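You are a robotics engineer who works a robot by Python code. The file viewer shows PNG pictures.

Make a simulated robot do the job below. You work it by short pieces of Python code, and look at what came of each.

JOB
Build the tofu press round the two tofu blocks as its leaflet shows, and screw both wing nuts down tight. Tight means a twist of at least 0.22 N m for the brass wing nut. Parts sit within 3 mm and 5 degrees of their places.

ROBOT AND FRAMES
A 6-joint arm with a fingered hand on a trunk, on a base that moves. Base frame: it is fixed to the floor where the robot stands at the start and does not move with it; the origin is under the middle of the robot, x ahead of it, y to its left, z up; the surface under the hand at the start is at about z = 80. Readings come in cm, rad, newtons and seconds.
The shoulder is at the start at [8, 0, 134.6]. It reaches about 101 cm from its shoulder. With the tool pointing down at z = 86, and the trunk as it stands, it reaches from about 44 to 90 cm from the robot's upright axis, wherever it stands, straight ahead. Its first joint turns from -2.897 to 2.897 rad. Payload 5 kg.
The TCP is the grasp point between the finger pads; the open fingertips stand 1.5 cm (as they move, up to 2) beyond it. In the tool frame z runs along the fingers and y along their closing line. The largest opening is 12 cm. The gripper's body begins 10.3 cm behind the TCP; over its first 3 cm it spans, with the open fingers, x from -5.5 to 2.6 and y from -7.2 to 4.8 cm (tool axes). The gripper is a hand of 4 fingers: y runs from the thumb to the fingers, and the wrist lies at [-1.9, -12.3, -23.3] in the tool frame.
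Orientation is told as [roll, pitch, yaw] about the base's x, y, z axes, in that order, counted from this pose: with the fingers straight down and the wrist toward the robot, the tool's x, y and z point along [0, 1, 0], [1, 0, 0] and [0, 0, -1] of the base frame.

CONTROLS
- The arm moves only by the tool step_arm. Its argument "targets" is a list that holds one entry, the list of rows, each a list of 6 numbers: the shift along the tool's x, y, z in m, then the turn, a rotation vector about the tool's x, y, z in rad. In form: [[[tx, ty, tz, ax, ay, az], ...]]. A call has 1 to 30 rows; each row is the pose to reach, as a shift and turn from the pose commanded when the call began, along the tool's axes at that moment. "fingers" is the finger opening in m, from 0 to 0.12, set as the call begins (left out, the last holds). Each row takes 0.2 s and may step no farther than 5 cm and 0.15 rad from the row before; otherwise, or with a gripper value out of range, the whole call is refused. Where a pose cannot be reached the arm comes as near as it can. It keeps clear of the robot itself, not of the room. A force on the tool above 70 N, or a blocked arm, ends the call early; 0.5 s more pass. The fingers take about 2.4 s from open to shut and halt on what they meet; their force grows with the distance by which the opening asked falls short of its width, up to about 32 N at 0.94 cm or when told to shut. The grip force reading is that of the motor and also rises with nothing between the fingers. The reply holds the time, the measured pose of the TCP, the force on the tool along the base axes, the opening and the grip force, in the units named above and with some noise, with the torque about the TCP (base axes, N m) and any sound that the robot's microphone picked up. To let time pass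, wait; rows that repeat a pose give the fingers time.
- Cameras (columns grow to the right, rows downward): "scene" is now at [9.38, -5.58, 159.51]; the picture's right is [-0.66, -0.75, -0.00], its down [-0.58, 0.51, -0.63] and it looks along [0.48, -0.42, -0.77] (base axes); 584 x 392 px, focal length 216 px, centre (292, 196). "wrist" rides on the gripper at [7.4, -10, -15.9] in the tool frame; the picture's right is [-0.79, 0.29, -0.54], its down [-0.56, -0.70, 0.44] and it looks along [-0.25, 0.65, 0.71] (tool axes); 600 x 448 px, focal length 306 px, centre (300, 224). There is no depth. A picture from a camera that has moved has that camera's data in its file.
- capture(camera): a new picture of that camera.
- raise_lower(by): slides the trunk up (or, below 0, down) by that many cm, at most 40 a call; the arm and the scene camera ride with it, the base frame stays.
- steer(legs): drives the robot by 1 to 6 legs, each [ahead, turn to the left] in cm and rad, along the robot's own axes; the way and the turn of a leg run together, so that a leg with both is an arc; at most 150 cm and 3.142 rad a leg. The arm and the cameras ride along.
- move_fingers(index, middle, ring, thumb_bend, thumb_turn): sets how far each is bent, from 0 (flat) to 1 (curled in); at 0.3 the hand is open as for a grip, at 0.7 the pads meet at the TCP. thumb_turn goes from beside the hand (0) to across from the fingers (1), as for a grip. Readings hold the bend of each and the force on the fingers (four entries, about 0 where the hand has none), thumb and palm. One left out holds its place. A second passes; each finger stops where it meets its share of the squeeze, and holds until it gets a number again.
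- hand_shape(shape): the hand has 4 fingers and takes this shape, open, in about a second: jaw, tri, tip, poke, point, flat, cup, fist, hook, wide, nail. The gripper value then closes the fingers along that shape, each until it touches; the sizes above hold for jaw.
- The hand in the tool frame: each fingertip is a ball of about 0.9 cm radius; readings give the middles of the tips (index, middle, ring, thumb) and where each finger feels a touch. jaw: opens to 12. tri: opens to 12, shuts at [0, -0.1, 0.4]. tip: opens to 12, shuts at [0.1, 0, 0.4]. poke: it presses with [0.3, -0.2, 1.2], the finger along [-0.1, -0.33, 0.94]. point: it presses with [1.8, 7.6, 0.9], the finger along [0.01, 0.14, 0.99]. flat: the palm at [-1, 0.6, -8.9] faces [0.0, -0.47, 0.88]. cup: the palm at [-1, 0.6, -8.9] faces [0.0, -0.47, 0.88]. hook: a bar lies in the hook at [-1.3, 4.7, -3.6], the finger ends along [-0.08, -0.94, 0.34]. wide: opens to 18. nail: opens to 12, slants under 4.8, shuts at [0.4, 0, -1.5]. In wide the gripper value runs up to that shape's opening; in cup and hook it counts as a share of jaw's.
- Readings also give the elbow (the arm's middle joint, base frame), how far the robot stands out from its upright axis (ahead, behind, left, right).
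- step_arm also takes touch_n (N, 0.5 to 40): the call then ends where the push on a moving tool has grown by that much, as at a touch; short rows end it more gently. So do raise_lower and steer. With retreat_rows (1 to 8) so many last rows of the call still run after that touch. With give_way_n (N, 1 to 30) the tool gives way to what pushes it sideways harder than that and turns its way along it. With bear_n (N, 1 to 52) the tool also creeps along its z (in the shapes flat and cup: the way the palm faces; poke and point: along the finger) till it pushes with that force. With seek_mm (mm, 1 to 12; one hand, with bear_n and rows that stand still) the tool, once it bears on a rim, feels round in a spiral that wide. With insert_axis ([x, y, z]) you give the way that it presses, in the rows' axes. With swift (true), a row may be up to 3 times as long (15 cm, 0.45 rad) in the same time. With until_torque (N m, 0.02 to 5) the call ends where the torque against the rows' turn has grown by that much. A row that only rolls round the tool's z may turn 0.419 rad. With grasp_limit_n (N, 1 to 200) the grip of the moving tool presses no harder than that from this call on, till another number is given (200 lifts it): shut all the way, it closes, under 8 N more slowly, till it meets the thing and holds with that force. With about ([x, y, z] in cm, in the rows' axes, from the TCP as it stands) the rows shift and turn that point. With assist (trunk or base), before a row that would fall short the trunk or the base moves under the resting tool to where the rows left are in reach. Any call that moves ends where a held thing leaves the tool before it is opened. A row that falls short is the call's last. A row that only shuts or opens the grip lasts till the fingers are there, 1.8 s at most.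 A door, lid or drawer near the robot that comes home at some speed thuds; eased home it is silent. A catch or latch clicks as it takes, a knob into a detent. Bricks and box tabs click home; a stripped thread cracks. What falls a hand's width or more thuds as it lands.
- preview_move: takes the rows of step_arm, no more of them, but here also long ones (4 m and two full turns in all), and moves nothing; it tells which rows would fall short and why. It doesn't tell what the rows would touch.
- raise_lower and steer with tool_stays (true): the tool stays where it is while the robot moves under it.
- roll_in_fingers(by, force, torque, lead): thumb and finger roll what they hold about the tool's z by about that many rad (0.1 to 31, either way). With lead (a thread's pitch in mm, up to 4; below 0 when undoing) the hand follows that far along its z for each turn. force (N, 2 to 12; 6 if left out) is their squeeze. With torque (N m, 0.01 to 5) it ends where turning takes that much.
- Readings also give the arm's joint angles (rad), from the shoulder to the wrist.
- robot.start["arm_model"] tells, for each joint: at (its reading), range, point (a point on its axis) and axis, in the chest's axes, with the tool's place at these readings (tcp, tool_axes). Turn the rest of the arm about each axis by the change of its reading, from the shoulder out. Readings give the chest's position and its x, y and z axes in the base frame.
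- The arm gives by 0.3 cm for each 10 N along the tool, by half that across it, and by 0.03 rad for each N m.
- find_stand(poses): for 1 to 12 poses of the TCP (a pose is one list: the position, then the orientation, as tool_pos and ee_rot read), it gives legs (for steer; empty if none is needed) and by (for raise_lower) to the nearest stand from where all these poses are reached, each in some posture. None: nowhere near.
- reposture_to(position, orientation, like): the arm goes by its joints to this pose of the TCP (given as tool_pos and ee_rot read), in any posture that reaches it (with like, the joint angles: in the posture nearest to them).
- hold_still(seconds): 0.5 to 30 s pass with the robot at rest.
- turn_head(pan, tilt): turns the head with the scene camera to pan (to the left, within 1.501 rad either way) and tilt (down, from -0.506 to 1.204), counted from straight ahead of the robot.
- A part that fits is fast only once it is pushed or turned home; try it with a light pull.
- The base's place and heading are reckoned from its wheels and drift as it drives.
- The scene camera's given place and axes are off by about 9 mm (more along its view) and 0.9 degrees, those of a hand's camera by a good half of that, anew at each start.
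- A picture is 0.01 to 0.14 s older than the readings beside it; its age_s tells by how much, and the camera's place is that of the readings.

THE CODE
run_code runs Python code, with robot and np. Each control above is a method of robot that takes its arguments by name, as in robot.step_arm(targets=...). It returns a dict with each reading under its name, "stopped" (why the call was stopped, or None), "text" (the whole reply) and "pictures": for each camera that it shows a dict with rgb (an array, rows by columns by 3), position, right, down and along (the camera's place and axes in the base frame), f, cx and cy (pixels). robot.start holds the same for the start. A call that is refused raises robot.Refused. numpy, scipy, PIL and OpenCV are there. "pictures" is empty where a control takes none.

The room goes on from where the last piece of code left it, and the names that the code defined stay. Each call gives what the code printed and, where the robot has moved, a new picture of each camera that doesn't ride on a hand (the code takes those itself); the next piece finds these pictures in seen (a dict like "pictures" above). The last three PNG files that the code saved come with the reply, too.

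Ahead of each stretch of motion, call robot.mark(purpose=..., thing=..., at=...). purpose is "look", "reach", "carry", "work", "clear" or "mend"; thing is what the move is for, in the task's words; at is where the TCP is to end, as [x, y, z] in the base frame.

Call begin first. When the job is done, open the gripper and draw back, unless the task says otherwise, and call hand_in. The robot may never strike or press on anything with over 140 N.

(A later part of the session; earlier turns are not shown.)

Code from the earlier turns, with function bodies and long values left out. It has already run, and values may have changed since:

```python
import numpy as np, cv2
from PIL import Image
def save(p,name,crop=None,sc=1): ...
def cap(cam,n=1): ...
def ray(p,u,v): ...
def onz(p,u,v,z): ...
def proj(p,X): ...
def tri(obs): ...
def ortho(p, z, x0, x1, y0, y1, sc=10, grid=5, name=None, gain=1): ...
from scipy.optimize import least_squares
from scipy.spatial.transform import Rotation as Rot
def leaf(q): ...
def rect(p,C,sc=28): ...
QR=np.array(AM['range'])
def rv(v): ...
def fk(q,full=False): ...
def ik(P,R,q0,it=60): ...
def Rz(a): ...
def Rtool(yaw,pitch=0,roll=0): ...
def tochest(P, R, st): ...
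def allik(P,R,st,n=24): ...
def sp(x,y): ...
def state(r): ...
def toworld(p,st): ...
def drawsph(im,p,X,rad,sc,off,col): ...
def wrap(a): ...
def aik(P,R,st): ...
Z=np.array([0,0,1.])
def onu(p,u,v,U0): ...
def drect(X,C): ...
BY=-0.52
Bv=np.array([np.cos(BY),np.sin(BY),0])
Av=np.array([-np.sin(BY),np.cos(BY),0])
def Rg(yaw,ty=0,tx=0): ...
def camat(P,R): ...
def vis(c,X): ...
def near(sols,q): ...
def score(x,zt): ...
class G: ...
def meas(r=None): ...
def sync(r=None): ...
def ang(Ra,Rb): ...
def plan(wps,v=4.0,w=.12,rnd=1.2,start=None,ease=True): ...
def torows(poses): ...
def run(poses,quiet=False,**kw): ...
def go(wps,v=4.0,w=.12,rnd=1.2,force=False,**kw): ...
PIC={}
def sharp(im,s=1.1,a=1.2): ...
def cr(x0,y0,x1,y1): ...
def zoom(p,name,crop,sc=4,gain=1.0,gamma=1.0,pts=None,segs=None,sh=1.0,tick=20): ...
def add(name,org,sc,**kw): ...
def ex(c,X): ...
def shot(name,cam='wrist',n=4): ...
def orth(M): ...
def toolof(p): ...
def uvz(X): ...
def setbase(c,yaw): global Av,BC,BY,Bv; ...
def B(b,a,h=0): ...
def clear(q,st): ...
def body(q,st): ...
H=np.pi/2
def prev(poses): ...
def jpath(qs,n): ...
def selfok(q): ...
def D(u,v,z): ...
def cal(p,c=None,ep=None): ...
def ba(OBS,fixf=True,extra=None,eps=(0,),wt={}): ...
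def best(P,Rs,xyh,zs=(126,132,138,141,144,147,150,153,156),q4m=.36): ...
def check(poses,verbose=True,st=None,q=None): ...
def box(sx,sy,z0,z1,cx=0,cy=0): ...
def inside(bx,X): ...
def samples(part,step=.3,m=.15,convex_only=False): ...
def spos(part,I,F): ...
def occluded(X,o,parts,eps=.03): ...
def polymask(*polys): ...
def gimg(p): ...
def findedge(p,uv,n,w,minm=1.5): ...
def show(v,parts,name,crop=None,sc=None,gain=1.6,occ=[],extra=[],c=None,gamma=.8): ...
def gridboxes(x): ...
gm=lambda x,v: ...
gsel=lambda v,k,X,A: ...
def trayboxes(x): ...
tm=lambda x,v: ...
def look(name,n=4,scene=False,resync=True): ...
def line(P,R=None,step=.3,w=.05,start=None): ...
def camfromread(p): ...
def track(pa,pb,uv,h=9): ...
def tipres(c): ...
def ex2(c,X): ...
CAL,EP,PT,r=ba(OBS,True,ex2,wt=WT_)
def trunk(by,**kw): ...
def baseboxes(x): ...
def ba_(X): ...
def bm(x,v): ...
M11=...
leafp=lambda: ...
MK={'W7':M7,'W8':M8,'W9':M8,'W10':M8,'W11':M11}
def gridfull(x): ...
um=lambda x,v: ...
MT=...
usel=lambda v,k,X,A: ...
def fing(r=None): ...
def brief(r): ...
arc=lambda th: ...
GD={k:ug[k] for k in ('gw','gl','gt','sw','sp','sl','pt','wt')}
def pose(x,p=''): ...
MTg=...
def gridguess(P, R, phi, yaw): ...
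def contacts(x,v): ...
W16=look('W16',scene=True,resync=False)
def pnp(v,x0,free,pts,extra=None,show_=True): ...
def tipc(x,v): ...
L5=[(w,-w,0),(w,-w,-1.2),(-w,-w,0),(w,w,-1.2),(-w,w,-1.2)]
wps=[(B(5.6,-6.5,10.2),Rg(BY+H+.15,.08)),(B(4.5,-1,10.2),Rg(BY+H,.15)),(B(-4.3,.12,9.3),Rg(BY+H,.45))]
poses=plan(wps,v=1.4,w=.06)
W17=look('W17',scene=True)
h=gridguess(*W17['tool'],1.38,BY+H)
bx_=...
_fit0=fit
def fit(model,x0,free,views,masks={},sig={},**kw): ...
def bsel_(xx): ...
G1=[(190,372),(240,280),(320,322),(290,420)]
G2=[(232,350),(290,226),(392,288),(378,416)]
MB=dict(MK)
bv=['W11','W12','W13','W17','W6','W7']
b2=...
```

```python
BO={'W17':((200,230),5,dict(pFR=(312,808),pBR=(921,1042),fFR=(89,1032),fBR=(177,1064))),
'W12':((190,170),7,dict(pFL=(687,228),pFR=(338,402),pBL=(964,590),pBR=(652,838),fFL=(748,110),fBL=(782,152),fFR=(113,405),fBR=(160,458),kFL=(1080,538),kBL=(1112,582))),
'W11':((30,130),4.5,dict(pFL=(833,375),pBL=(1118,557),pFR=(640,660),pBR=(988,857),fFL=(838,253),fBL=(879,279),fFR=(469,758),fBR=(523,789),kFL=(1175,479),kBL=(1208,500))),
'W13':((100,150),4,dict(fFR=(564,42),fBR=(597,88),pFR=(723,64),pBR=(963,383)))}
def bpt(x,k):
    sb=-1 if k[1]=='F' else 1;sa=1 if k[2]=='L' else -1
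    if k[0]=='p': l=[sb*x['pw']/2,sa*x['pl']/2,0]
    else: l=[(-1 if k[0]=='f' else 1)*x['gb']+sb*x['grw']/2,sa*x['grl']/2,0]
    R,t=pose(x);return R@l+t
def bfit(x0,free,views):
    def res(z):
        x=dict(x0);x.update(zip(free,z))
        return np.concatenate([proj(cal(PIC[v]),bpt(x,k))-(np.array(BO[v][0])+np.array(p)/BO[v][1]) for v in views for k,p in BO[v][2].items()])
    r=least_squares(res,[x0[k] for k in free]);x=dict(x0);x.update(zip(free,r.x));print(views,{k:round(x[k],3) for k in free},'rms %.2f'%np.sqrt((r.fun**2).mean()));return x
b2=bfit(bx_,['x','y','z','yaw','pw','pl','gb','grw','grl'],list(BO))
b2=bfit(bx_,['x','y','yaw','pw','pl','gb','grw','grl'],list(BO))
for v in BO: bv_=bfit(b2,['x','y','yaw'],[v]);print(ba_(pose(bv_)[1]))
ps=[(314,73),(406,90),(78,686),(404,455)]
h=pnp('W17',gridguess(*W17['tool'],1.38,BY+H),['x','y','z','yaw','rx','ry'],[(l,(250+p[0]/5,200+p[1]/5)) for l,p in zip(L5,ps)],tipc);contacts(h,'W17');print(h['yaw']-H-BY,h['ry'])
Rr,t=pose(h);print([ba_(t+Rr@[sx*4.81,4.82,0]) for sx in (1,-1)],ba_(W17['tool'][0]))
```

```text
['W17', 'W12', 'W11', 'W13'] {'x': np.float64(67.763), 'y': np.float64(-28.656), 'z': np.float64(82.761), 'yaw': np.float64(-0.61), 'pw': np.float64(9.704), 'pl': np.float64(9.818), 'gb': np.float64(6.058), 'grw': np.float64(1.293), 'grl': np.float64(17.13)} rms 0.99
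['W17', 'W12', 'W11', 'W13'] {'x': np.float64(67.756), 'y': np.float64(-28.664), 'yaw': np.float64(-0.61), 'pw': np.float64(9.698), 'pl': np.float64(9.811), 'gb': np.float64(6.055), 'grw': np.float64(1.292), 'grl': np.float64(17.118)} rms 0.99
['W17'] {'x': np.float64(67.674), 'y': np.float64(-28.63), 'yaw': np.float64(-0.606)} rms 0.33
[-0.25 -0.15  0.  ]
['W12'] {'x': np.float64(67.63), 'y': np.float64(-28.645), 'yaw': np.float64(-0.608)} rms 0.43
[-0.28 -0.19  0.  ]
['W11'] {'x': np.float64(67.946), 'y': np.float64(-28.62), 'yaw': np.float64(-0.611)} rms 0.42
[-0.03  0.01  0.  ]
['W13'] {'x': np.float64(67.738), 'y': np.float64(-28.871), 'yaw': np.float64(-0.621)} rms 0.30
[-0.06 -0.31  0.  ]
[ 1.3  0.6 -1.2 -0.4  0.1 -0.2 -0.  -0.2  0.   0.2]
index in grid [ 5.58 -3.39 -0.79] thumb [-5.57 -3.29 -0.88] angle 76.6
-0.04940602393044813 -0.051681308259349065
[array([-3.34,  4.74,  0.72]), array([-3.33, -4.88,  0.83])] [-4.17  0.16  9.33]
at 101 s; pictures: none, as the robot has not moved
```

```python
bx_.update(b2);setbase([67.76,-28.66,82.78],-0.610)
Ps=G.P-.08*Av
r=run(line(Ps-[0,0,1.5],step=.12),touch_n=1.5);fing()
W18=look('W18');MK['W18']=MTg;print(W18['tool'][0]-W17['tool'][0])
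zoom(W18,'a.png',(200,200,430,448),4.5,1.6,.8);
```

```text
t 102.6 pos [64.55, -26.1, 91.18] rot [0.452, -0.004, 0.966] F [0.1, -0.6, -0.1] M [0.01, 0.0, -0.02] w 9.37 ff [5.6, 0.1, 0.1, 0.0, 5.7, 0.0] q [-0.911, 0.66, 0.0, 0.796, 0.764, -1.578, -1.07] z 149.03
  >> touch: [[0.0, 4.68, 0.55], -, -, [0.01, -4.88, 0.2]]
  >> stopped in row 7: the force on the tool changed by as much as was asked; the commanded pose now lies on the row's line, as far along as the tool got
tips [[-0.06, 5.28, 0.51], [-1.21, -0.24, -6.9], [-3.41, -0.52, -7.81], [0.03, -5.7, 0.45]] touch [[0.0, 4.68, 0.55], None, None, [0.01, -4.88, 0.2]] ff [5.6, 0.1, 0.1, 0.0, 5.7, 0.0] w 9.37 meanF None
W18 cam [ 64.65 -26.09  91.39] [0.4517, -0.0012, 0.9684] read [64.55, -26.1, 91.17] [0.453, -0.004, 0.966] w 9.37 tips [[-0.06, 5.28, 0.51], [-1.21, -0.24, -6.9], [-3.41, -0.52, -7.81], [0.03, -5.7, 0.45]] ff [5.7, 0.0, 0.0, 0.1, 5.8, 0.1] meanF [-0.15, -0.1, 0.37] M [0.0, 0.0, -0.03]
[ 0.01  0.03 -0.72]
at 103 s; pictures: scene, a.png
```

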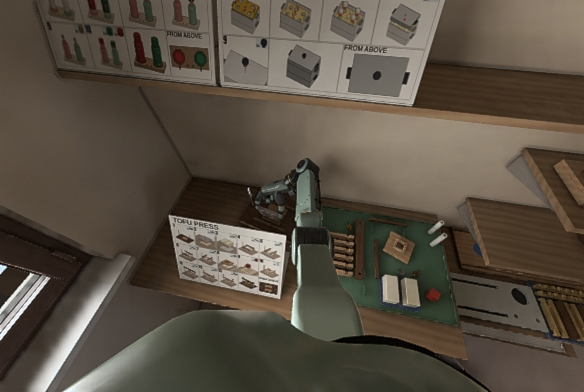

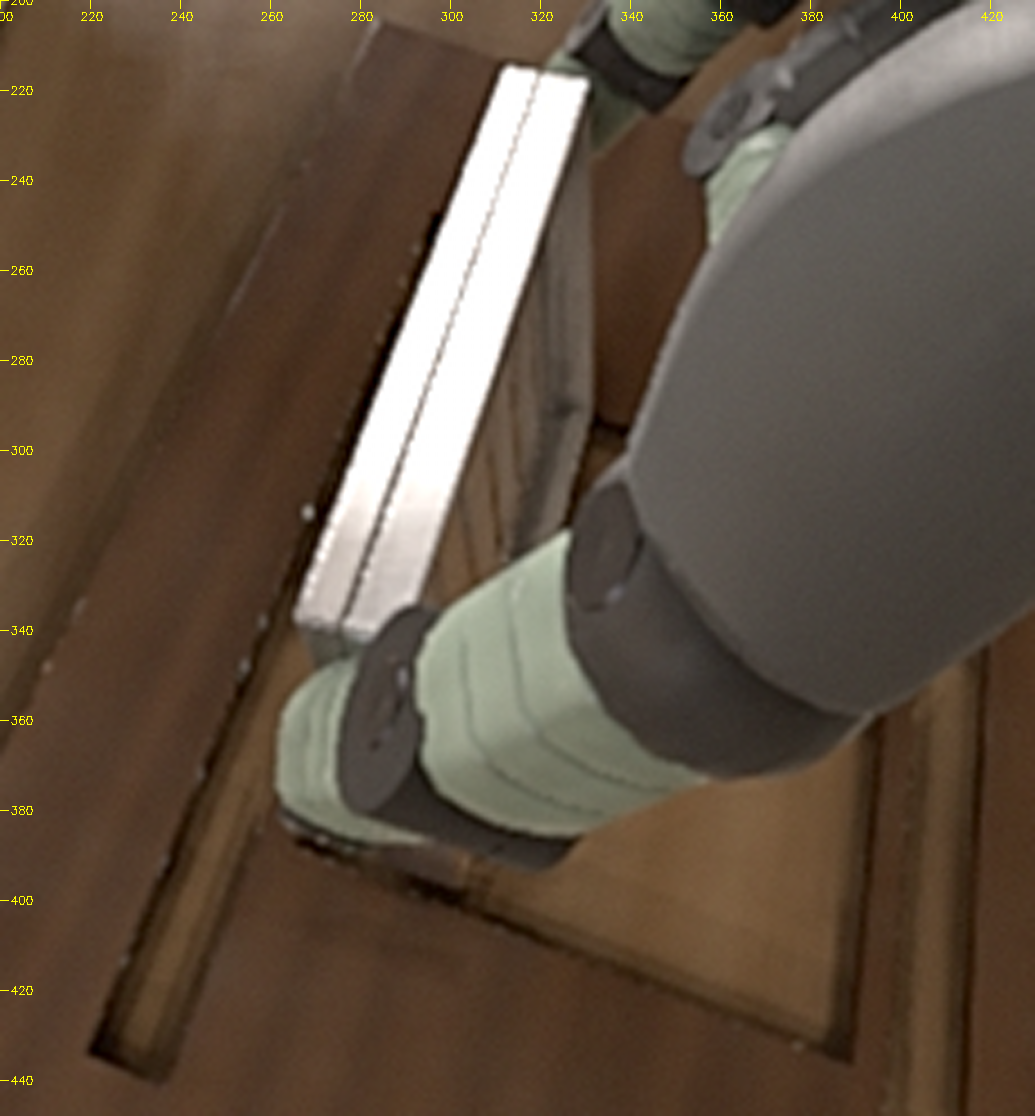

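```python
BO['W18']=((200,200),4.5,dict(pBR=(853,1062),fFR=(87,1051),fBR=(166,1086)))
b18=bfit(bx_,['x','y','yaw'],['W18'])
P,R=W18['tool'];P0,R0_=W17['tool'];Rr,t=pose(h);gp_=(R@R0_.T@Rr,P+R@R0_.T@(t-P0),gridfull(GD))
a=show('W18',[gp_]+bm(b18,0),None,(305,265,355,320),12,2.2);b=show('W18',[gp_]+bm(b18,0),None,(265,365,325,420),12,2.2)
a2=zoom(W18,None,(305,265,355,320),12,2.2,.8);b2_=zoom(W18,None,(265,365,325,420),12,2.2,.8)
Image.fromarray(np.vstack([np.hstack([a,b]),np.hstack([a2,b2_])])).save('a.png')
```

```text
['W18'] {'x': np.float64(67.843), 'y': np.float64(-28.558), 'yaw': np.float64(-0.604)} rms 0.33
at 103 s; pictures: a.png
```

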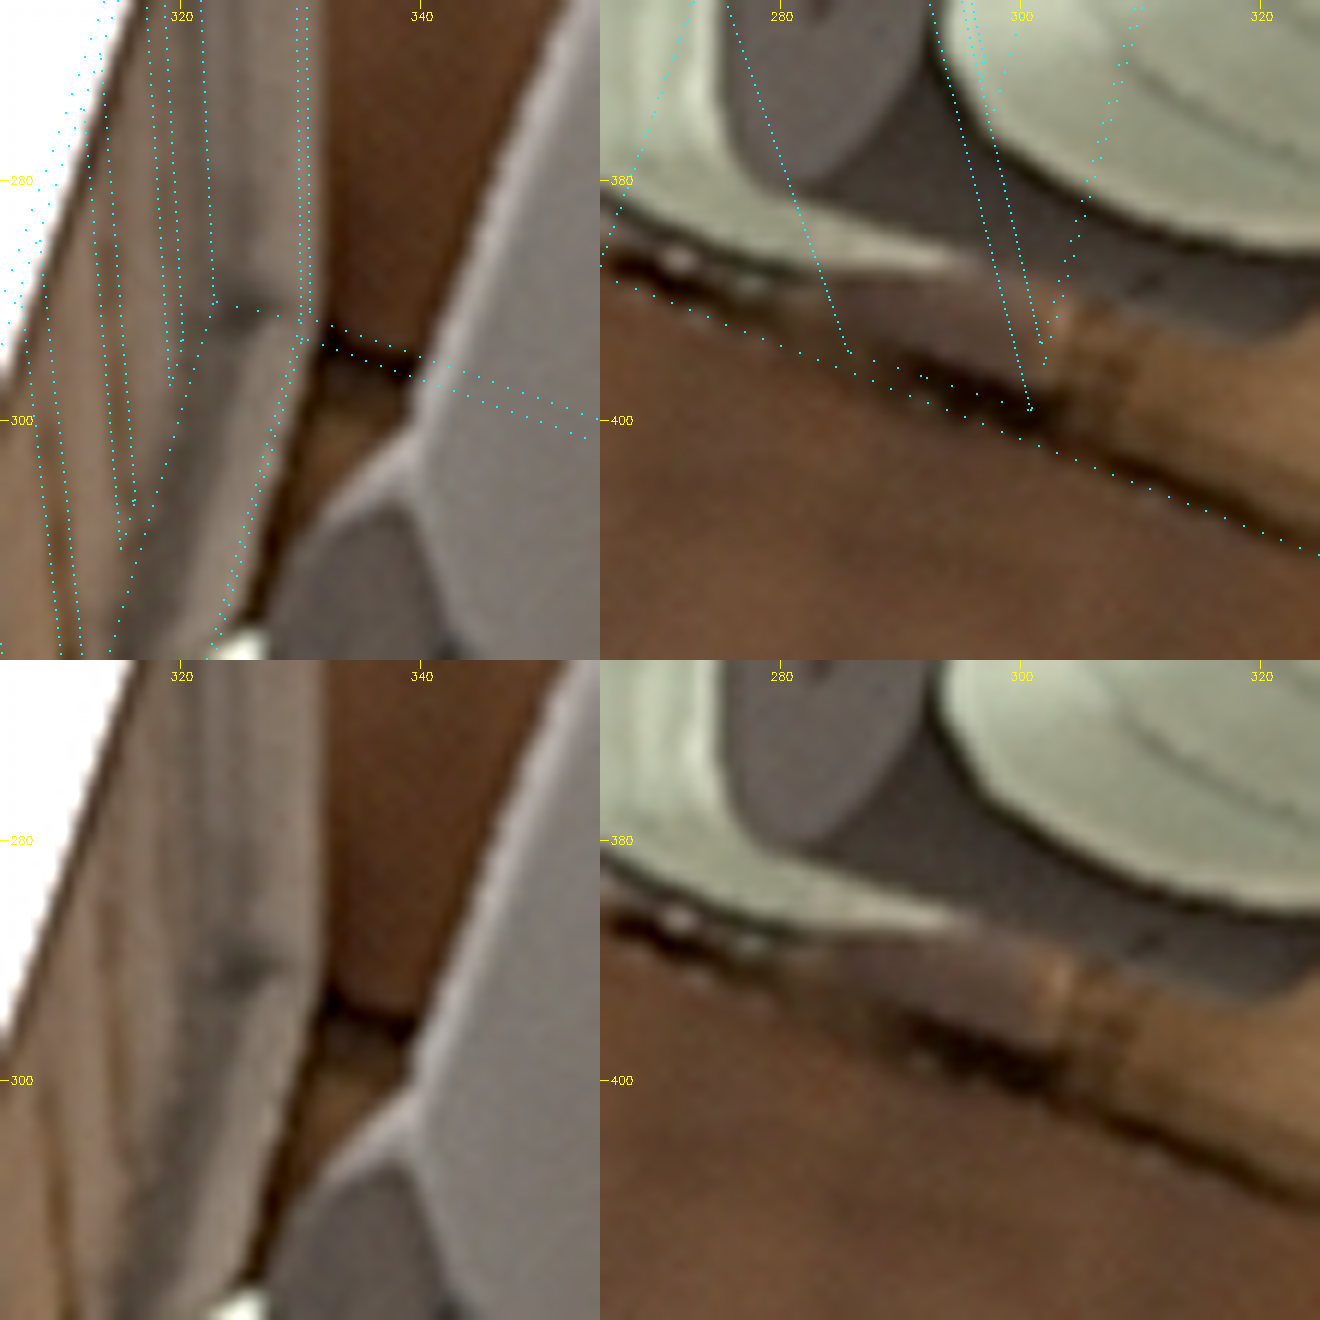

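```python
P1=G.P-.2*Av+[0,0,.1]
run([(P1,G.R)]*2,quiet=True)
r=run(line(P1-[0,0,.8],step=.08),touch_n=2);fing()
W19=look('W19');MK['W19']=MTg;print(ba_(W19['tool'][0])-ba_(W18['tool'][0]))
zoom(W19,'a.png',(200,200,430,448),4.5,1.6,.8);
```

```text
t 105.0 pos [64.38, -26.37, 91.47] rot [0.452, -0.002, 0.966] F [-0.2, 0.3, -0.7] M [0.05, 0.04, 0.0] w 9.5 ff [5.7, 0.1, 0.0, 0.0, 5.7, 0.1] q [-0.909, 0.658, 0.0, 0.799, 0.763, -1.581, -1.068] z 149.02
  >> touch: [[0.0, 4.7, 0.54], -, -, [0.11, -4.93, 0.2]]
  >> stopped in row 4: the force on the tool changed by as much as was asked; the commanded pose now lies on the row's line, as far along as the tool got
tips [[-0.11, 5.43, 0.55], [-1.21, -0.24, -6.9], [-3.41, -0.52, -7.81], [0.06, -5.57, 0.38]] touch [[0.0, 4.7, 0.54], None, None, [0.11, -4.93, 0.2]] ff [5.7, 0.1, 0.0, 0.0, 5.7, 0.1] w 9.5 meanF None
W19 cam [ 64.4  -26.29  91.4 ] [0.4503, -0.0006, 0.9672] read [64.33, -26.35, 91.44] [0.452, -0.002, 0.966] w 9.22 tips [[-0.11, 5.43, 0.55], [-1.21, -0.24, -6.9], [-3.41, -0.52, -7.81], [-0.01, -5.57, 0.44]] ff [5.8, 0.1, 0.0, 0.0, 5.5, 0.0] meanF [0.04, -0.08, -0.7] M [-0.03, -0.01, -0.05]
[-0.09 -0.3   0.01]
at 106 s; pictures: scene, a.png
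```

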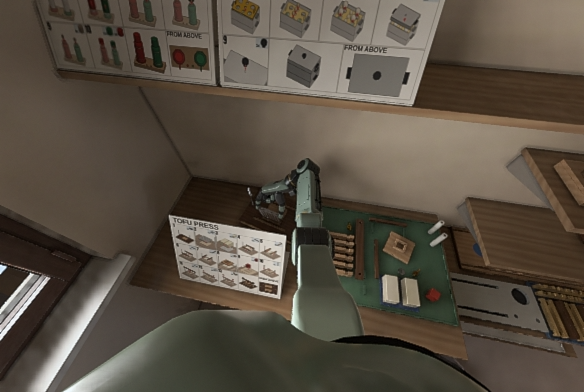

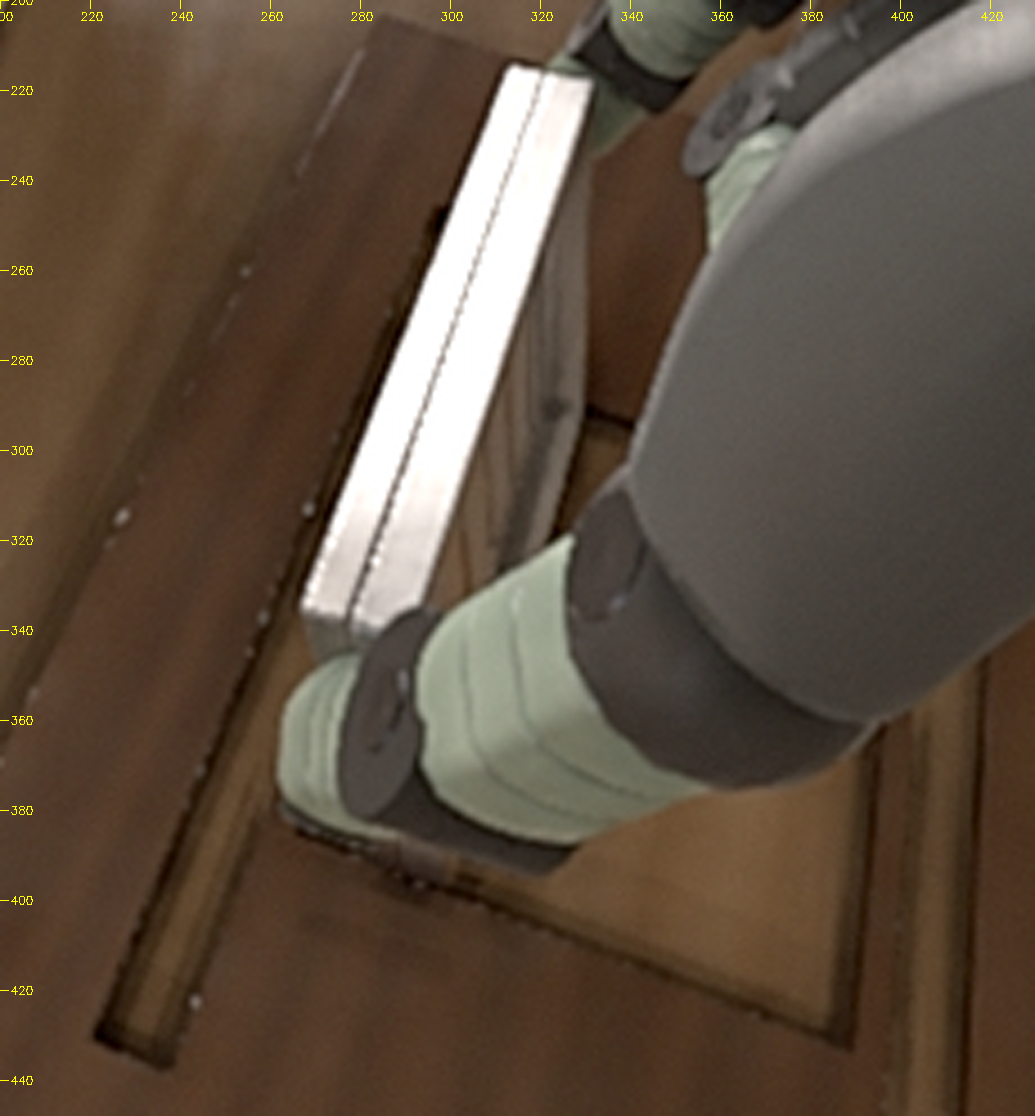

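```python
P1=G.P+.14*Av+[0,0,.25]
run([(P1,G.R)]*2,quiet=True)
r=run(line(P1-[0,0,1.0],step=.1),touch_n=2.5);fing()
W20=look('W20');MK['W20']=MTg;print(ba_(W20['tool'][0])-ba_(W18['tool'][0]))
zoom(W20,'a.png',(200,200,430,448),4.5,1.6,.8);
```

```text
t 108.5 pos [64.5, -26.23, 90.92] rot [0.452, -0.004, 0.966] F [-0.5, -1.0, -0.5] M [0.05, -0.05, 0.0] w 9.21 ff [5.4, 0.0, 0.1, 0.0, 5.7, 0.0] q [-0.911, 0.663, 0.0, 0.773, 0.764, -1.566, -1.084] z 149.02
  >> touch: [[0.01, 4.73, 0.52], -, -, [0.01, -4.94, 0.41]]
  >> stopped in row 10: the force on the tool changed by as much as was asked; the commanded pose now lies on the row's line, as far along as the tool got
tips [[0.03, 5.41, 0.51], [-1.21, -0.24, -6.9], [-3.41, -0.52, -7.81], [0.02, -5.68, 0.26]] touch [[0.01, 4.73, 0.52], None, None, [0.01, -4.94, 0.41]] ff [5.4, 0.0, 0.1, 0.0, 5.7, 0.0] w 9.21 meanF None
W20 cam [ 64.43 -26.12  90.79] [0.4526, -0.0019, 0.967] read [64.5, -26.23, 90.93] [0.452, -0.004, 0.966] w 9.21 tips [[0.03, 5.41, 0.51], [-1.21, -0.24, -6.9], [-3.41, -0.52, -7.81], [0.02, -5.68, 0.26]] ff [5.5, 0.1, 0.0, 0.1, 5.6, 0.0] meanF [-0.67, -0.03, -0.02] M [0.05, 0.0, -0.01]
[-0.16 -0.15 -0.6 ]
at 109 s; pictures: scene, a.png
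```

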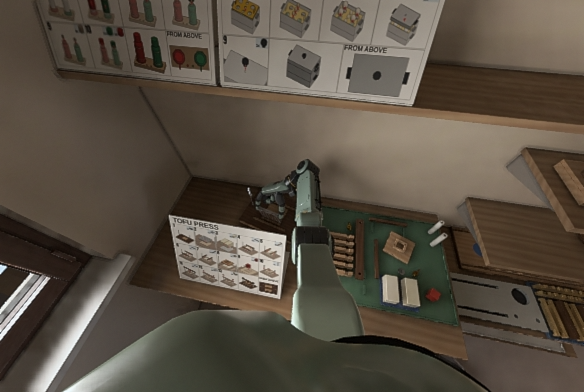

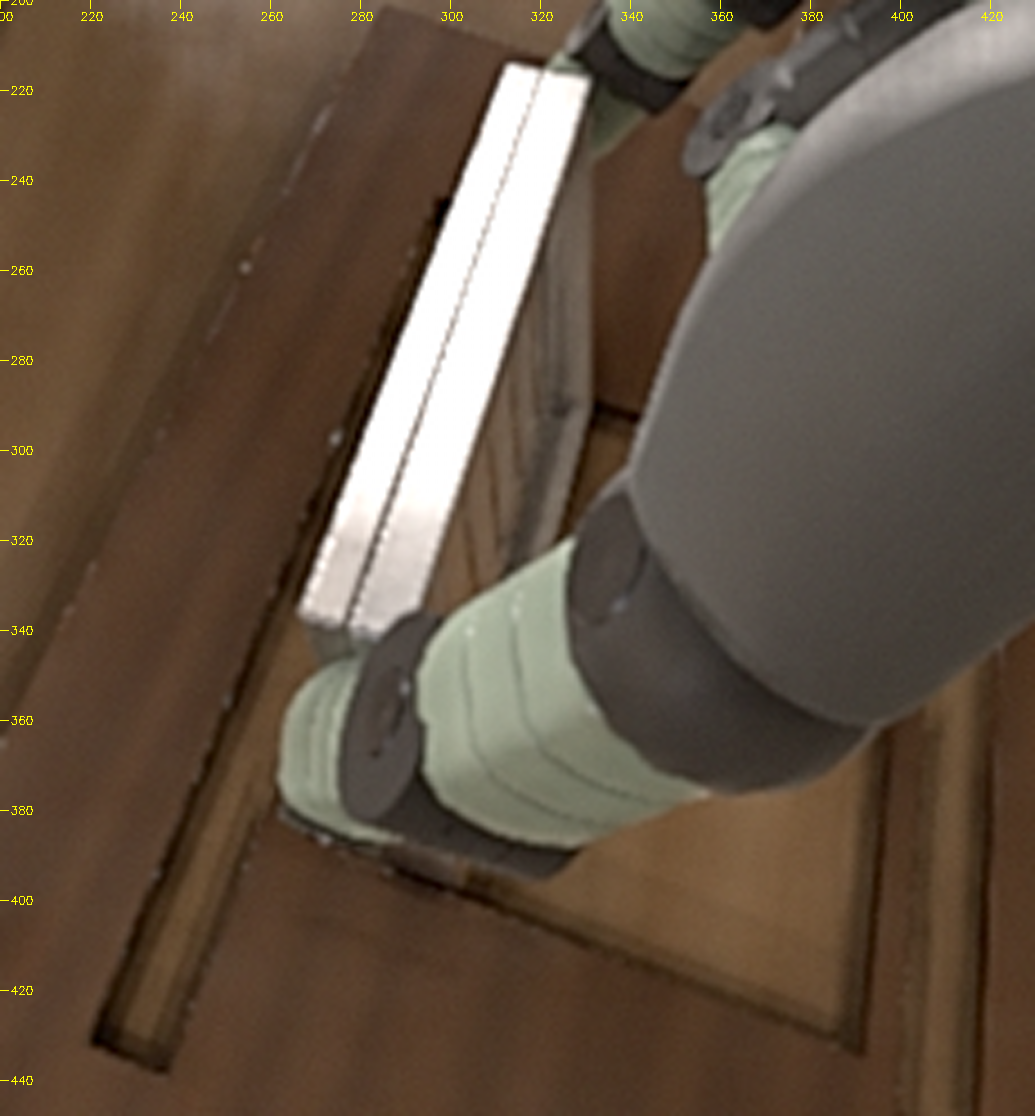

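```python
def rel(th):
    c,s=np.cos(th),np.sin(th)
    return np.array([-8.1*c+.83*s,8.1*s+.83*c]) if th<=H else np.array([1.2-8.1*c-.37*s,8.1*s-.37*c])
th0=np.radians(77);C0_=G.P+G.R@[0,0,.48];Rbase=G.R@rv([0,-.45,0])
def ap(th,tilt,press,db=0):
    d=rel(th)-rel(th0);R=Rbase@rv([0,tilt,0]);return (C0_+(d[0]+db)*Bv+(d[1]-press)*Z-R@[0,0,.48],R)
ths=np.radians(np.linspace(77,115,14))
poses=[ap(t,.45-.12*max(0,(np.degrees(t)-95)/20),.08) for t in ths];assert check(poses)
robot.mark(purpose='mend',thing='drain grid (turn it over into the pocket)',at=[float(v) for v in poses[-1][0]])
r=run(poses,touch_n=8);fing()
W21=look('W21',scene=True,resync=False);MK['W21']=MTg
h=gridguess(*W21['tool'],np.radians(115),BY+H)
Rr,t=pose(h);print(Rr[:,1]@Bv,Rr[:,1]@Z)
h['rx']=np.pi+np.radians(115);Rr,_=pose(h);t=W21['tool'][0]+W21['tool'][1]@[0,-.12,.48]-Rr@np.array([0,-3.3,-.83]);h.update(x=t[0],y=t[1],z=t[2])
show('W21',um(h,0),'a.png',(160,190,430,448),4.2,1.8);zoom(PIC['W21s'],'b.png',(230,160,330,240),12,1.6,.8);
```

```text
Traceback (most recent call last):
  File "code60", line 9, in <module>
    poses=[ap(t,.45-.12*max(0,(np.degrees(t)-95)/20),.08) for t in ths];assert check(poses)
                                                                               ~~~~~^^^^^^^
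  File "code28", line 10, in check
    qq=near(aik(P,R,st),q)
            ~~~^^^^^^^^
  File "code7", line 12, in aik
    if q4>QR[3,1]: return []
       ^^^^^^^^^^
ValueError: The truth value of an array with more than one element is ambiguous. Use a.any() or a.all()
at 109 s; pictures: none, as the robot has not moved
```

```python
def aik(P,R,st,L1=np.hypot(3.86,40.71),a1=np.arctan2(3.86,40.71),L2=np.hypot(3.87,33.99),a2=np.arctan2(3.87,33.99),WT=WT.copy(),Rzero=Rzero.copy()):
    Pc,Rc=tochest(P,R,st);W=Pc+Rc@WT-np.array([8,0.03,0]);D=np.linalg.norm(W)
    c=(D*D-L1*L1-L2*L2)/(2*L1*L2)
    if abs(c)>1: return []
    be=np.arccos(c);q4=be+a1+a2;out=[]
    if q4>QR[3,1]: return []
    g=np.arctan2(L2*np.sin(be),L1+L2*np.cos(be))
    for sgn in (1,-1):
        q1=-np.arctan2(sgn*W[1],sgn*W[0]);q2=np.arctan2(sgn*np.hypot(W[0],W[1]),-W[2])-g-a1
        if abs(q1)>2.862 or not QR[1,0]<q2<QR[1,1]: continue
        M=(Rz(-q1)@rv([0,-(q2+q4),0])).T@Rc@Rzero.T
        e=Rot.from_matrix(M).as_euler('ZYZ')
        for e in (e,np.array([e[0]+np.pi,-e[1],e[2]+np.pi])):
            q=np.array([q1,q2,0,q4,wrap(-e[0]),-e[1],wrap(-e[2])])
            if np.all(q>=QR[:,0])and np.all(q<=QR[:,1]): out.append(q)
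    return out
poses=[ap(t,.45-.15*max(0,(np.degrees(t)-90)/25),.08) for t in ths];assert check(poses)
robot.mark(purpose='mend',thing='drain grid (turn it over into the pocket)',at=[float(v) for v in poses[-1][0]])
r=run(poses,touch_n=8);fing()
W21=look('W21',scene=True,resync=False);MK['W21']=MTg
def gridguess(P,R,phi,yaw):
    x=dict(GD,yaw=yaw,rx=np.pi+phi,ry=0,x=0,y=0,z=0);Rr,_=pose(x)
    t=P+R@[0,-.12,.48]-Rr@np.array([0,-3.3,-.83]);x.update(x=t[0],y=t[1],z=t[2]);return x
h=gridguess(*W21['tool'],np.radians(115),BY+H)
show('W21',um(h,0),'a.png',(160,190,430,448),4.2,1.8);zoom(PIC['W21s'],'b.png',(230,160,330,240),12,1.6,.8);
```

```text
rows 14 max dq 0.04 clear leaflet/wall [5.  2.6] min q4 0.61 |q6| 1.43-1.56 qend [-0.9   0.74  0.    0.65  0.71 -1.43 -1.21]
t 112.2 pos [68.9, -29.27, 90.27] rot [0.298, -0.005, 0.962] F [1.9, 0.9, 3.7] M [0.03, -0.03, -0.01] w 9.23 ff [6.5, 0.0, 0.0, 0.1, 5.9, 0.0] q [-0.895, 0.744, 0.0, 0.654, 0.716, -1.431, -1.208] z 149.03
  >> touch: [[0.02, 4.78, 0.48], -, -, [0.02, -4.93, 0.29]]
tips [[0.03, 5.41, 0.51], [-1.21, -0.24, -6.9], [-3.41, -0.52, -7.81], [0.02, -5.68, 0.26]] touch [[0.02, 4.78, 0.48], None, None, [0.02, -4.93, 0.29]] ff [6.5, 0.0, 0.0, 0.1, 5.9, 0.0] w 9.23 meanF None
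W21 cam [ 68.91 -29.31  90.37] [0.2981, -0.0041, 0.9629] read [68.89, -29.27, 90.27] [0.297, -0.005, 0.963] w 9.23 tips [[0.03, 5.41, 0.51], [-1.21, -0.24, -6.9], [-3.41, -0.52, -7.81], [0.02, -5.68, 0.26]] ff [6.5, 0.0, 0.1, 0.0, 5.8, 0.0] meanF [1.11, 0.16, 2.56] M [0.0, 0.03, -0.02]
at 113 s; pictures: scene, a.png, b.png
```

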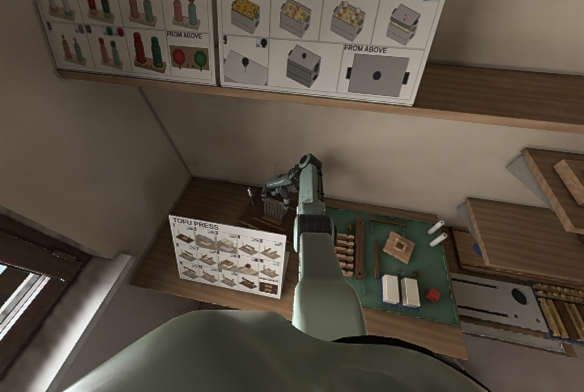

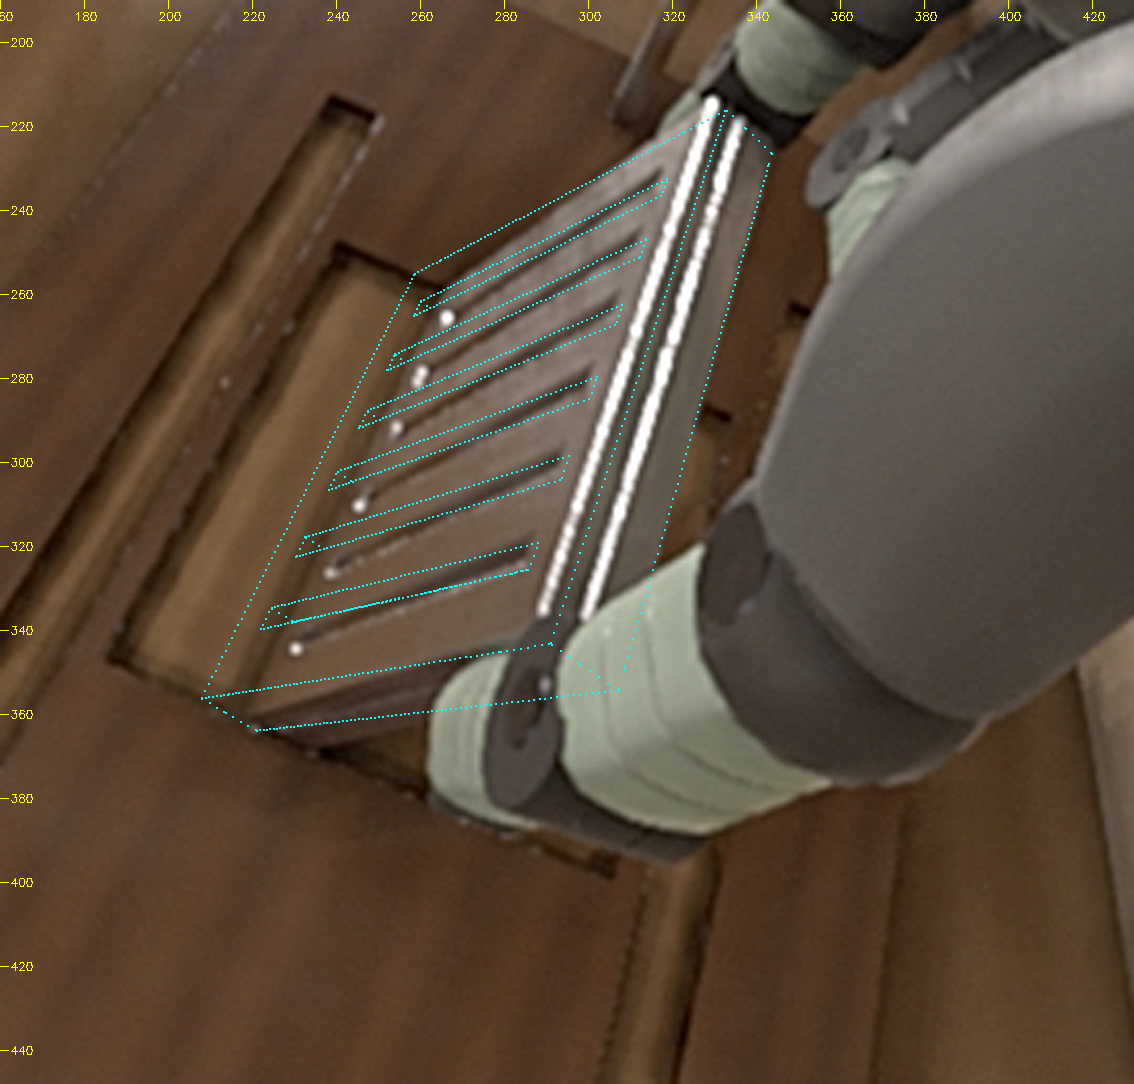

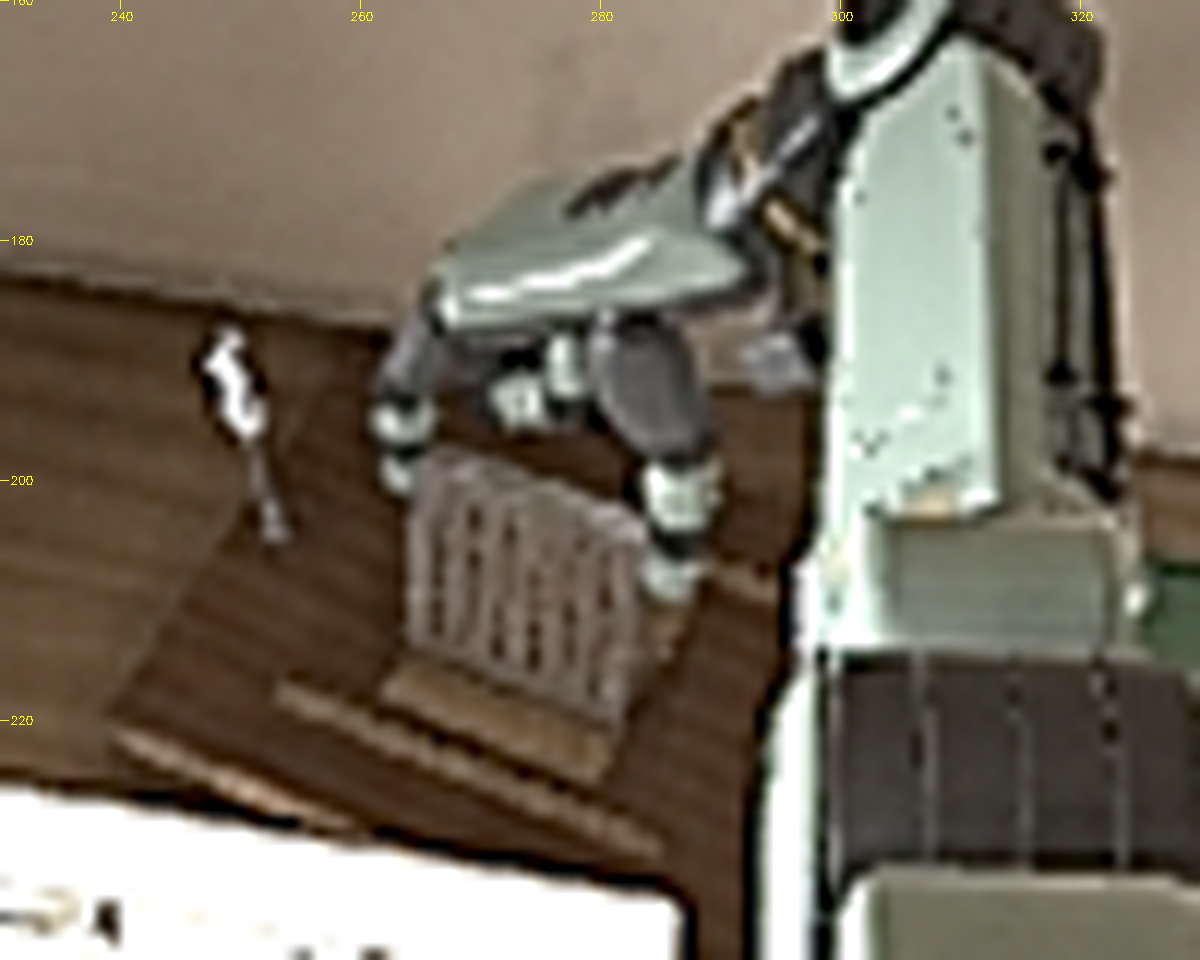

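```python
MT2=polymask([(258,368),(266,345),(288,335),(322,315),(335,285),(348,250),(345,225),(322,212),(350,165),(400,128),(425,116),(600,140),(600,420),(490,295),(392,362),(350,380),(322,400),(275,392),(260,384)])
MK['W21']=MT2
h=gridguess(*W21['tool'],np.radians(107),BY+H)
h=fit(um,h,['x','y','z','yaw','rx','ry'],['W21'],MK,ws=(3,2,1.5),sig={'ry':.03,'yaw':.03,'x':.15,'y':.15,'z':.15});contacts(h,'W21')
Rr,t=pose(h);print('B rim edge',[ba_(t+Rr@[sx*4.81,4.82,-1.2]) for sx in (1,-1)],'tcp',ba_(W21['tool'][0]))
BO['W21']=((160,190),4.2,dict(pFL=(336,240),pFR=(104,658),pBR=(617,882),fFL=(331,93),fBL=(382,116)))
b21=bfit(bx_,['x','y','yaw'],['W21']);print(ba_(pose(b21)[1]))
show('W21',um(h,0)+bm(b21,0),'a.png',(170,200,360,410),5,1.8);
```

```text
x=67.275(0.023) y=-28.162(0.021) z=87.113(0.053) yaw=0.910(0.011) rx=5.015(0.002) ry=-0.061(0.012)
{'W21': (456, 0.26)}
index in grid [ 5.45 -3.13 -0.96] thumb [-5.64 -3.51 -0.87] angle 107.3
B rim edge [array([-1.01,  5.03, -0.54]), array([-0.93, -4.59, -0.71])] tcp [1.32 0.13 7.59]
['W21'] {'x': np.float64(67.817), 'y': np.float64(-28.606), 'yaw': np.float64(-0.605)} rms 0.48
[0.02 0.08 0.  ]
at 113 s; pictures: a.png
```

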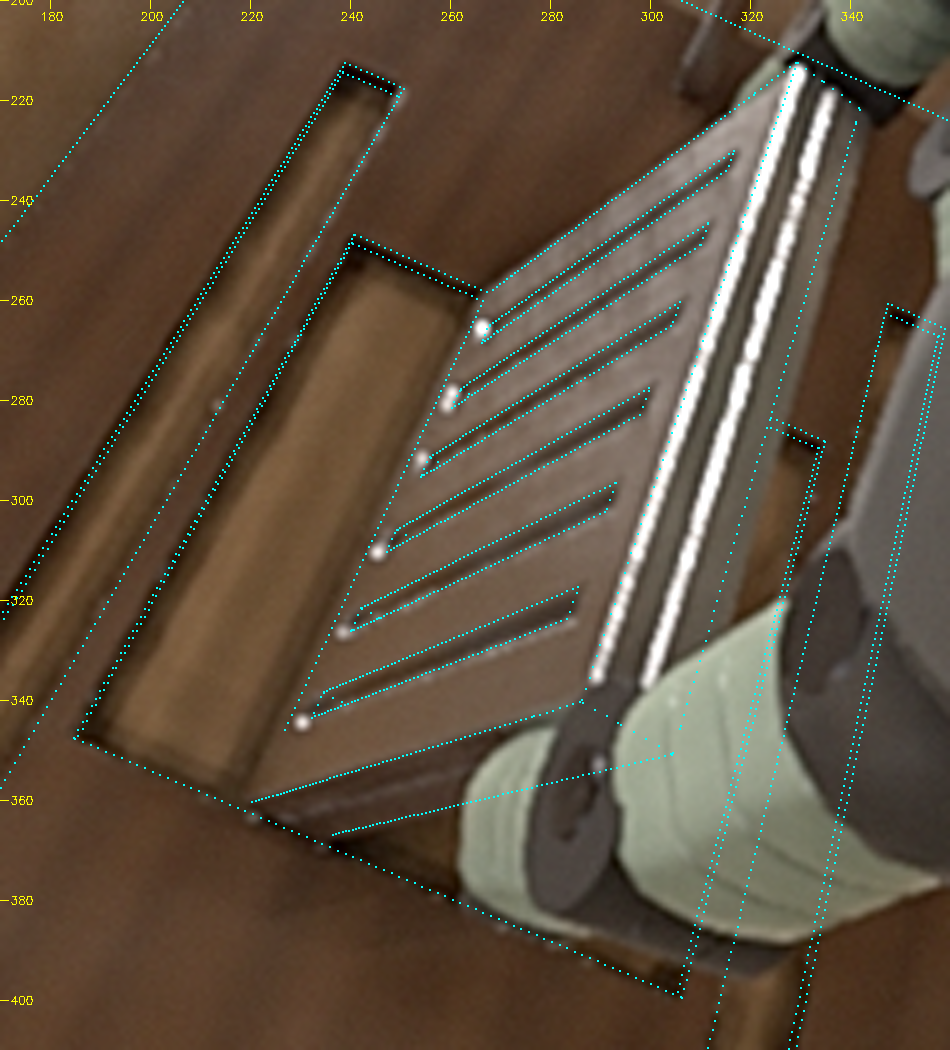

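```python
GD.update(gt=1.4,pt=.55)
Cc=G.P+G.R@[0,0,.48];cb=ba_(W21['tool'][0]+W21['tool'][1]@[0,0,.48]);print(cb)
def cp(b,hh,tilt,da=0):
    R=Rbase@rv([0,tilt,0]);return (Cc+(b-cb[0])*Bv+(hh-cb[2])*Z+da*Av-R@[0,0,.48],R)
pts=[(1.7,7.05,.29),(2.3,6.82,.28),(2.9,6.52,.27),(3.4,6.15,.26),(3.7,5.7,.25),(3.8,5.2,.24),(3.8,4.6,.23),(3.75,4.0,.22),(3.7,3.4,.2),(3.65,2.8,.18),(3.6,2.2,.16),(3.55,1.7,.15),(3.5,1.3,.14)]
poses=[cp(*p) for p in pts];assert check(poses)
r=run(poses,touch_n=7);fing()
W22=look('W22',scene=True,resync=False);MK['W22']=MT2
h=gridguess(*W22['tool'],np.radians(173),BY+H)
h=fit(um,h,['x','y','z','yaw','rx','ry'],['W22'],MK,ws=(4,3,2,1.5),sig={'ry':.03,'yaw':.03,'x':.15,'y':.15,'z':.15});contacts(h,'W22')
Rr,t=pose(h);print('rim corners',[ba_(t+Rr@[sx*4.81,sy*4.82,-1.4]) for sy in (1,-1) for sx in (1,-1)])
show('W22',um(h,0)+bm(b21,0),'a.png',(110,140,380,410),4,1.8);
```

```text
[1.17 0.13 7.13]
no IK at row 6 [ 70.85 -30.61  87.63]
no IK at row 7 [ 70.8  -30.58  87.03]
rows 13 max dq 0.10 clear leaflet/wall [7.  1.2] min q4 0.23 |q6| 1.15-1.41 qend [-0.91  0.8   0.    0.38  0.72 -1.15 -1.43]
Traceback (most recent call last):
  File "code63", line 7, in <module>
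    poses=[cp(*p) for p in pts];assert check(poses)
                                       ~~~~~^^^^^^^
AssertionError
at 113 s; pictures: none, as the robot has not moved
```

```python
pts=[(1.7,7.05,.27),(2.3,6.82,.24),(2.9,6.52,.21),(3.4,6.15,.18),(3.7,5.7,.16),(3.8,5.2,.145),(3.8,4.6,.13),(3.75,4.0,.12),(3.7,3.4,.11),(3.65,2.8,.1),(3.6,2.2,.09),(3.55,1.7,.085),(3.5,1.3,.08)]
poses=[cp(*p) for p in pts];assert check(poses)
r=run(poses,touch_n=7);fing()
W22=look('W22',scene=True,resync=False);MK['W22']=MT2
h=gridguess(*W22['tool'],np.radians(173),BY+H)
h=fit(um,h,['x','y','z','yaw','rx','ry'],['W22'],MK,ws=(4,3,2,1.5),sig={'ry':.03,'yaw':.03,'x':.15,'y':.15,'z':.15});contacts(h,'W22')
Rr,t=pose(h);print('rim corners',[ba_(t+Rr@[sx*4.81,sy*4.82,-1.4]) for sy in (1,-1) for sx in (1,-1)])
show('W22',um(h,0)+bm(b21,0),'a.png',(110,140,380,410),4,1.8);
```

```text
rows 13 max dq 0.02 clear leaflet/wall [4.5 2.7] min q4 0.61 |q6| 1.19-1.42 qend [-0.92  0.69  0.    0.61  0.68 -1.19 -1.37]
t 116.2 pos [70.68, -30.42, 84.38] rot [0.077, 0.001, 0.965] F [-0.8, -1.3, -0.3] M [0.01, -0.01, 0.07] w 9.23 ff [5.5, 0.1, 0.0, 0.0, 6.3, 0.1] q [-0.916, 0.686, 0.0, 0.625, 0.675, -1.187, -1.37] z 149.03
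  >> touch: [[0.0, 4.73, 0.39], -, -, [0.0, -4.9, 0.33]]
tips [[0.03, 5.41, 0.51], [-1.21, -0.24, -6.9], [-3.41, -0.52, -7.81], [-0.11, -5.73, 0.37]] touch [[0.0, 4.73, 0.39], None, None, [0.0, -4.9, 0.33]] ff [5.5, 0.1, 0.0, 0.0, 6.3, 0.1] w 9.23 meanF None
W22 cam [ 70.59 -30.44  84.39] [0.077, 0.0019, 0.9681] read [70.68, -30.42, 84.38] [0.077, 0.0, 0.966] w 9.23 tips [[0.03, 5.41, 0.51], [-1.21, -0.24, -6.9], [-3.41, -0.52, -7.81], [0.07, -5.75, 0.3]] ff [5.4, 0.0, 0.0, 0.1, 6.2, 0.0] meanF [-0.92, -0.31, -0.26] M [0.03, -0.02, 0.03]
x=67.871(0.008) y=-28.597(0.013) z=84.313(0.023) yaw=0.962(0.002) rx=6.111(0.004) ry=-0.016(0.003)
{'W22': (539, 0.16)}
index in grid [ 5.43 -3.06 -1.07] thumb [-5.72 -3.14 -0.67] angle 170.1
rim corners [array([-4.47,  4.94, -0.6 ]), array([-4.43, -4.68, -0.75]), array([5.02, 4.96, 1.06]), array([ 5.07, -4.66,  0.91])]
at 117 s; pictures: scene, a.png
```

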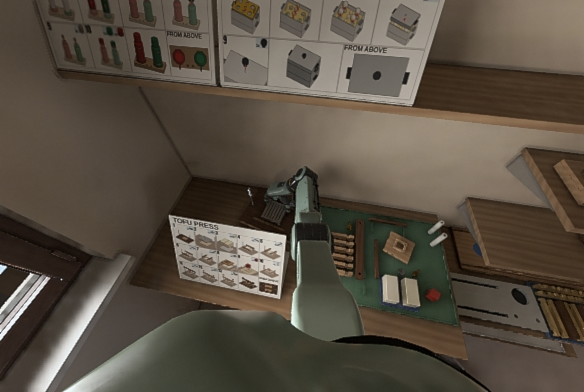

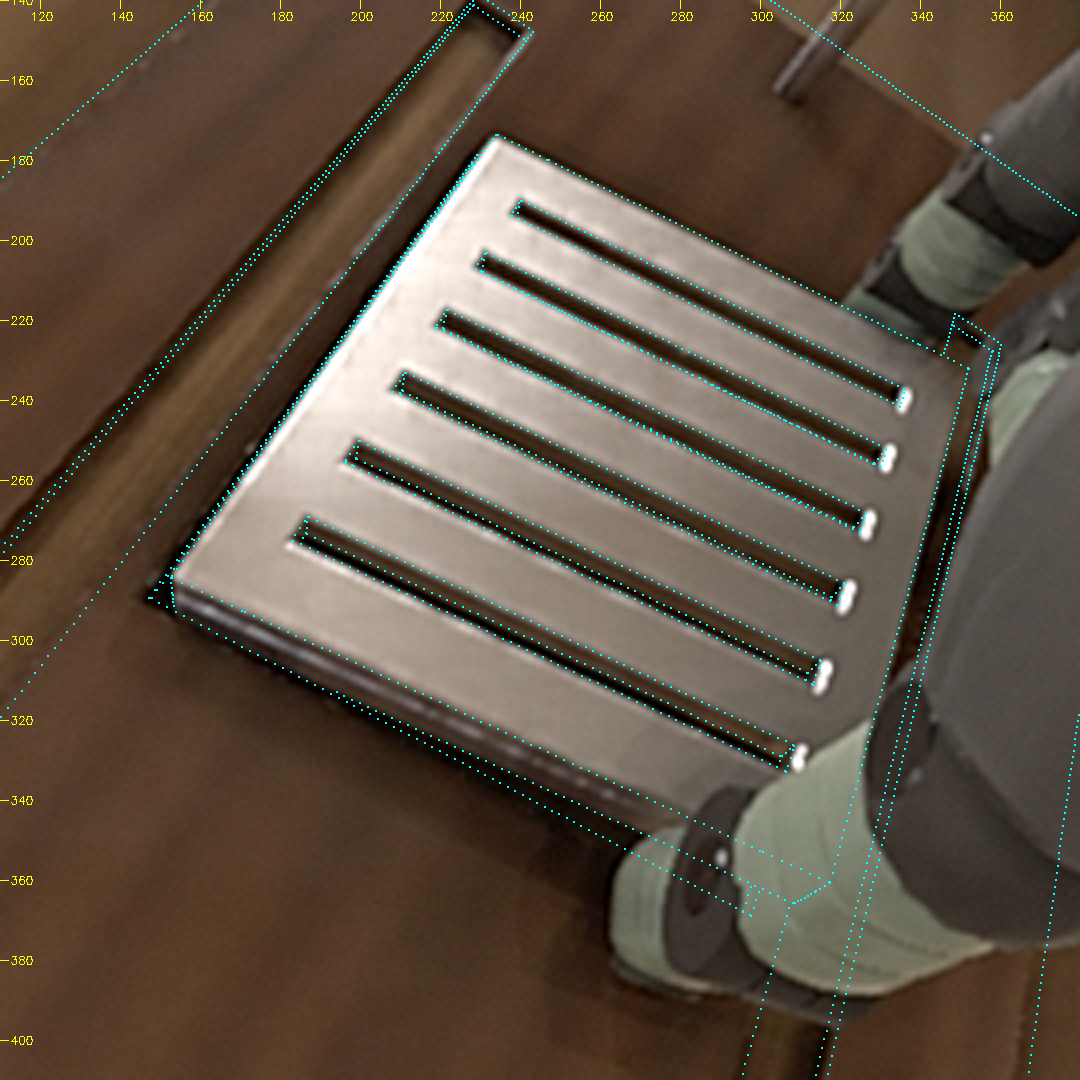

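```python
P1=G.P-.3*Z-.04*Av-.1*Bv
run(line(P1,step=.12),touch_n=3,quiet=True)
r=run(line(G.P-.5*Bv,step=.07),touch_n=2.);fing();print(ba_(meas()[0]),ba_(W22['read'][0]))
W23=look('W23',resync=False);MK['W23']=MT2
h=fit(um,h,['x','y','z','yaw','rx','ry'],['W23'],MK,ws=(4,3,2,1.5),sig={'ry':.03,'yaw':.03,'x':.3,'y':.3,'z':.15});contacts(h,'W23')
Rr,t=pose(h);print('rim corners',[ba_(t+Rr@[sx*4.81,sy*4.82,-1.4]) for sy in (1,-1) for sx in (1,-1)])
zoom(W23,'a.png',(110,140,380,410),4,1.8,.8);
```

```text
t 118.8 pos [70.56, -30.41, 84.19] rot [0.078, 0.0, 0.966] F [0.3, -0.5, 1.2] M [0.07, 0.01, 0.06] w 9.24 ff [6.1, 0.0, 0.1, 0.0, 6.3, 0.0] q [-0.915, 0.686, 0.0, 0.618, 0.679, -1.18, -1.377] z 149.03
  >> touch: [[0.02, 4.96, 0.64], -, -, [0.0, -4.96, 0.34]]
  >> stopped in row 4: the force on the tool changed by as much as was asked; the commanded pose now lies on the row's line, as far along as the tool got
tips [[-0.15, 5.37, 0.51], [-1.21, -0.24, -6.9], [-3.41, -0.52, -7.81], [-0.03, -5.68, 0.34]] touch [[0.02, 4.96, 0.64], None, None, [0.0, -4.96, 0.34]] ff [6.1, 0.0, 0.1, 0.0, 6.3, 0.0] w 9.24 meanF None
[3.3  0.17 1.41] [3.4  0.23 1.6 ]
W23 cam [ 70.62 -30.44  84.26] [0.0748, -0.0001, 0.9669] read [70.57, -30.42, 84.18] [0.077, -0.002, 0.968] w 9.23 tips [[-0.03, 5.37, 0.52], [-1.21, -0.24, -6.9], [-3.41, -0.52, -7.81], [-0.03, -5.68, 0.34]] ff [7.2, 0.1, 0.1, 0.0, 7.0, 0.1] meanF [0.1, -0.66, 2.22] M [0.08, -0.02, 0.07]
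x=67.924(0.009) y=-28.565(0.015) z=84.282(0.026) yaw=0.954(0.002) rx=6.142(0.004) ry=-0.019(0.003)
{'W23': (542, 0.16)}
index in grid [ 5.38 -3.1  -1.09] thumb [-5.66 -3.28 -0.72] angle 171.9
rim corners [array([-4.47,  5.04, -0.47]), array([-4.52, -4.58, -0.65]), array([5.07, 4.97, 0.88]), array([ 5.03, -4.65,  0.7 ])]
at 119 s; pictures: scene, a.png
```

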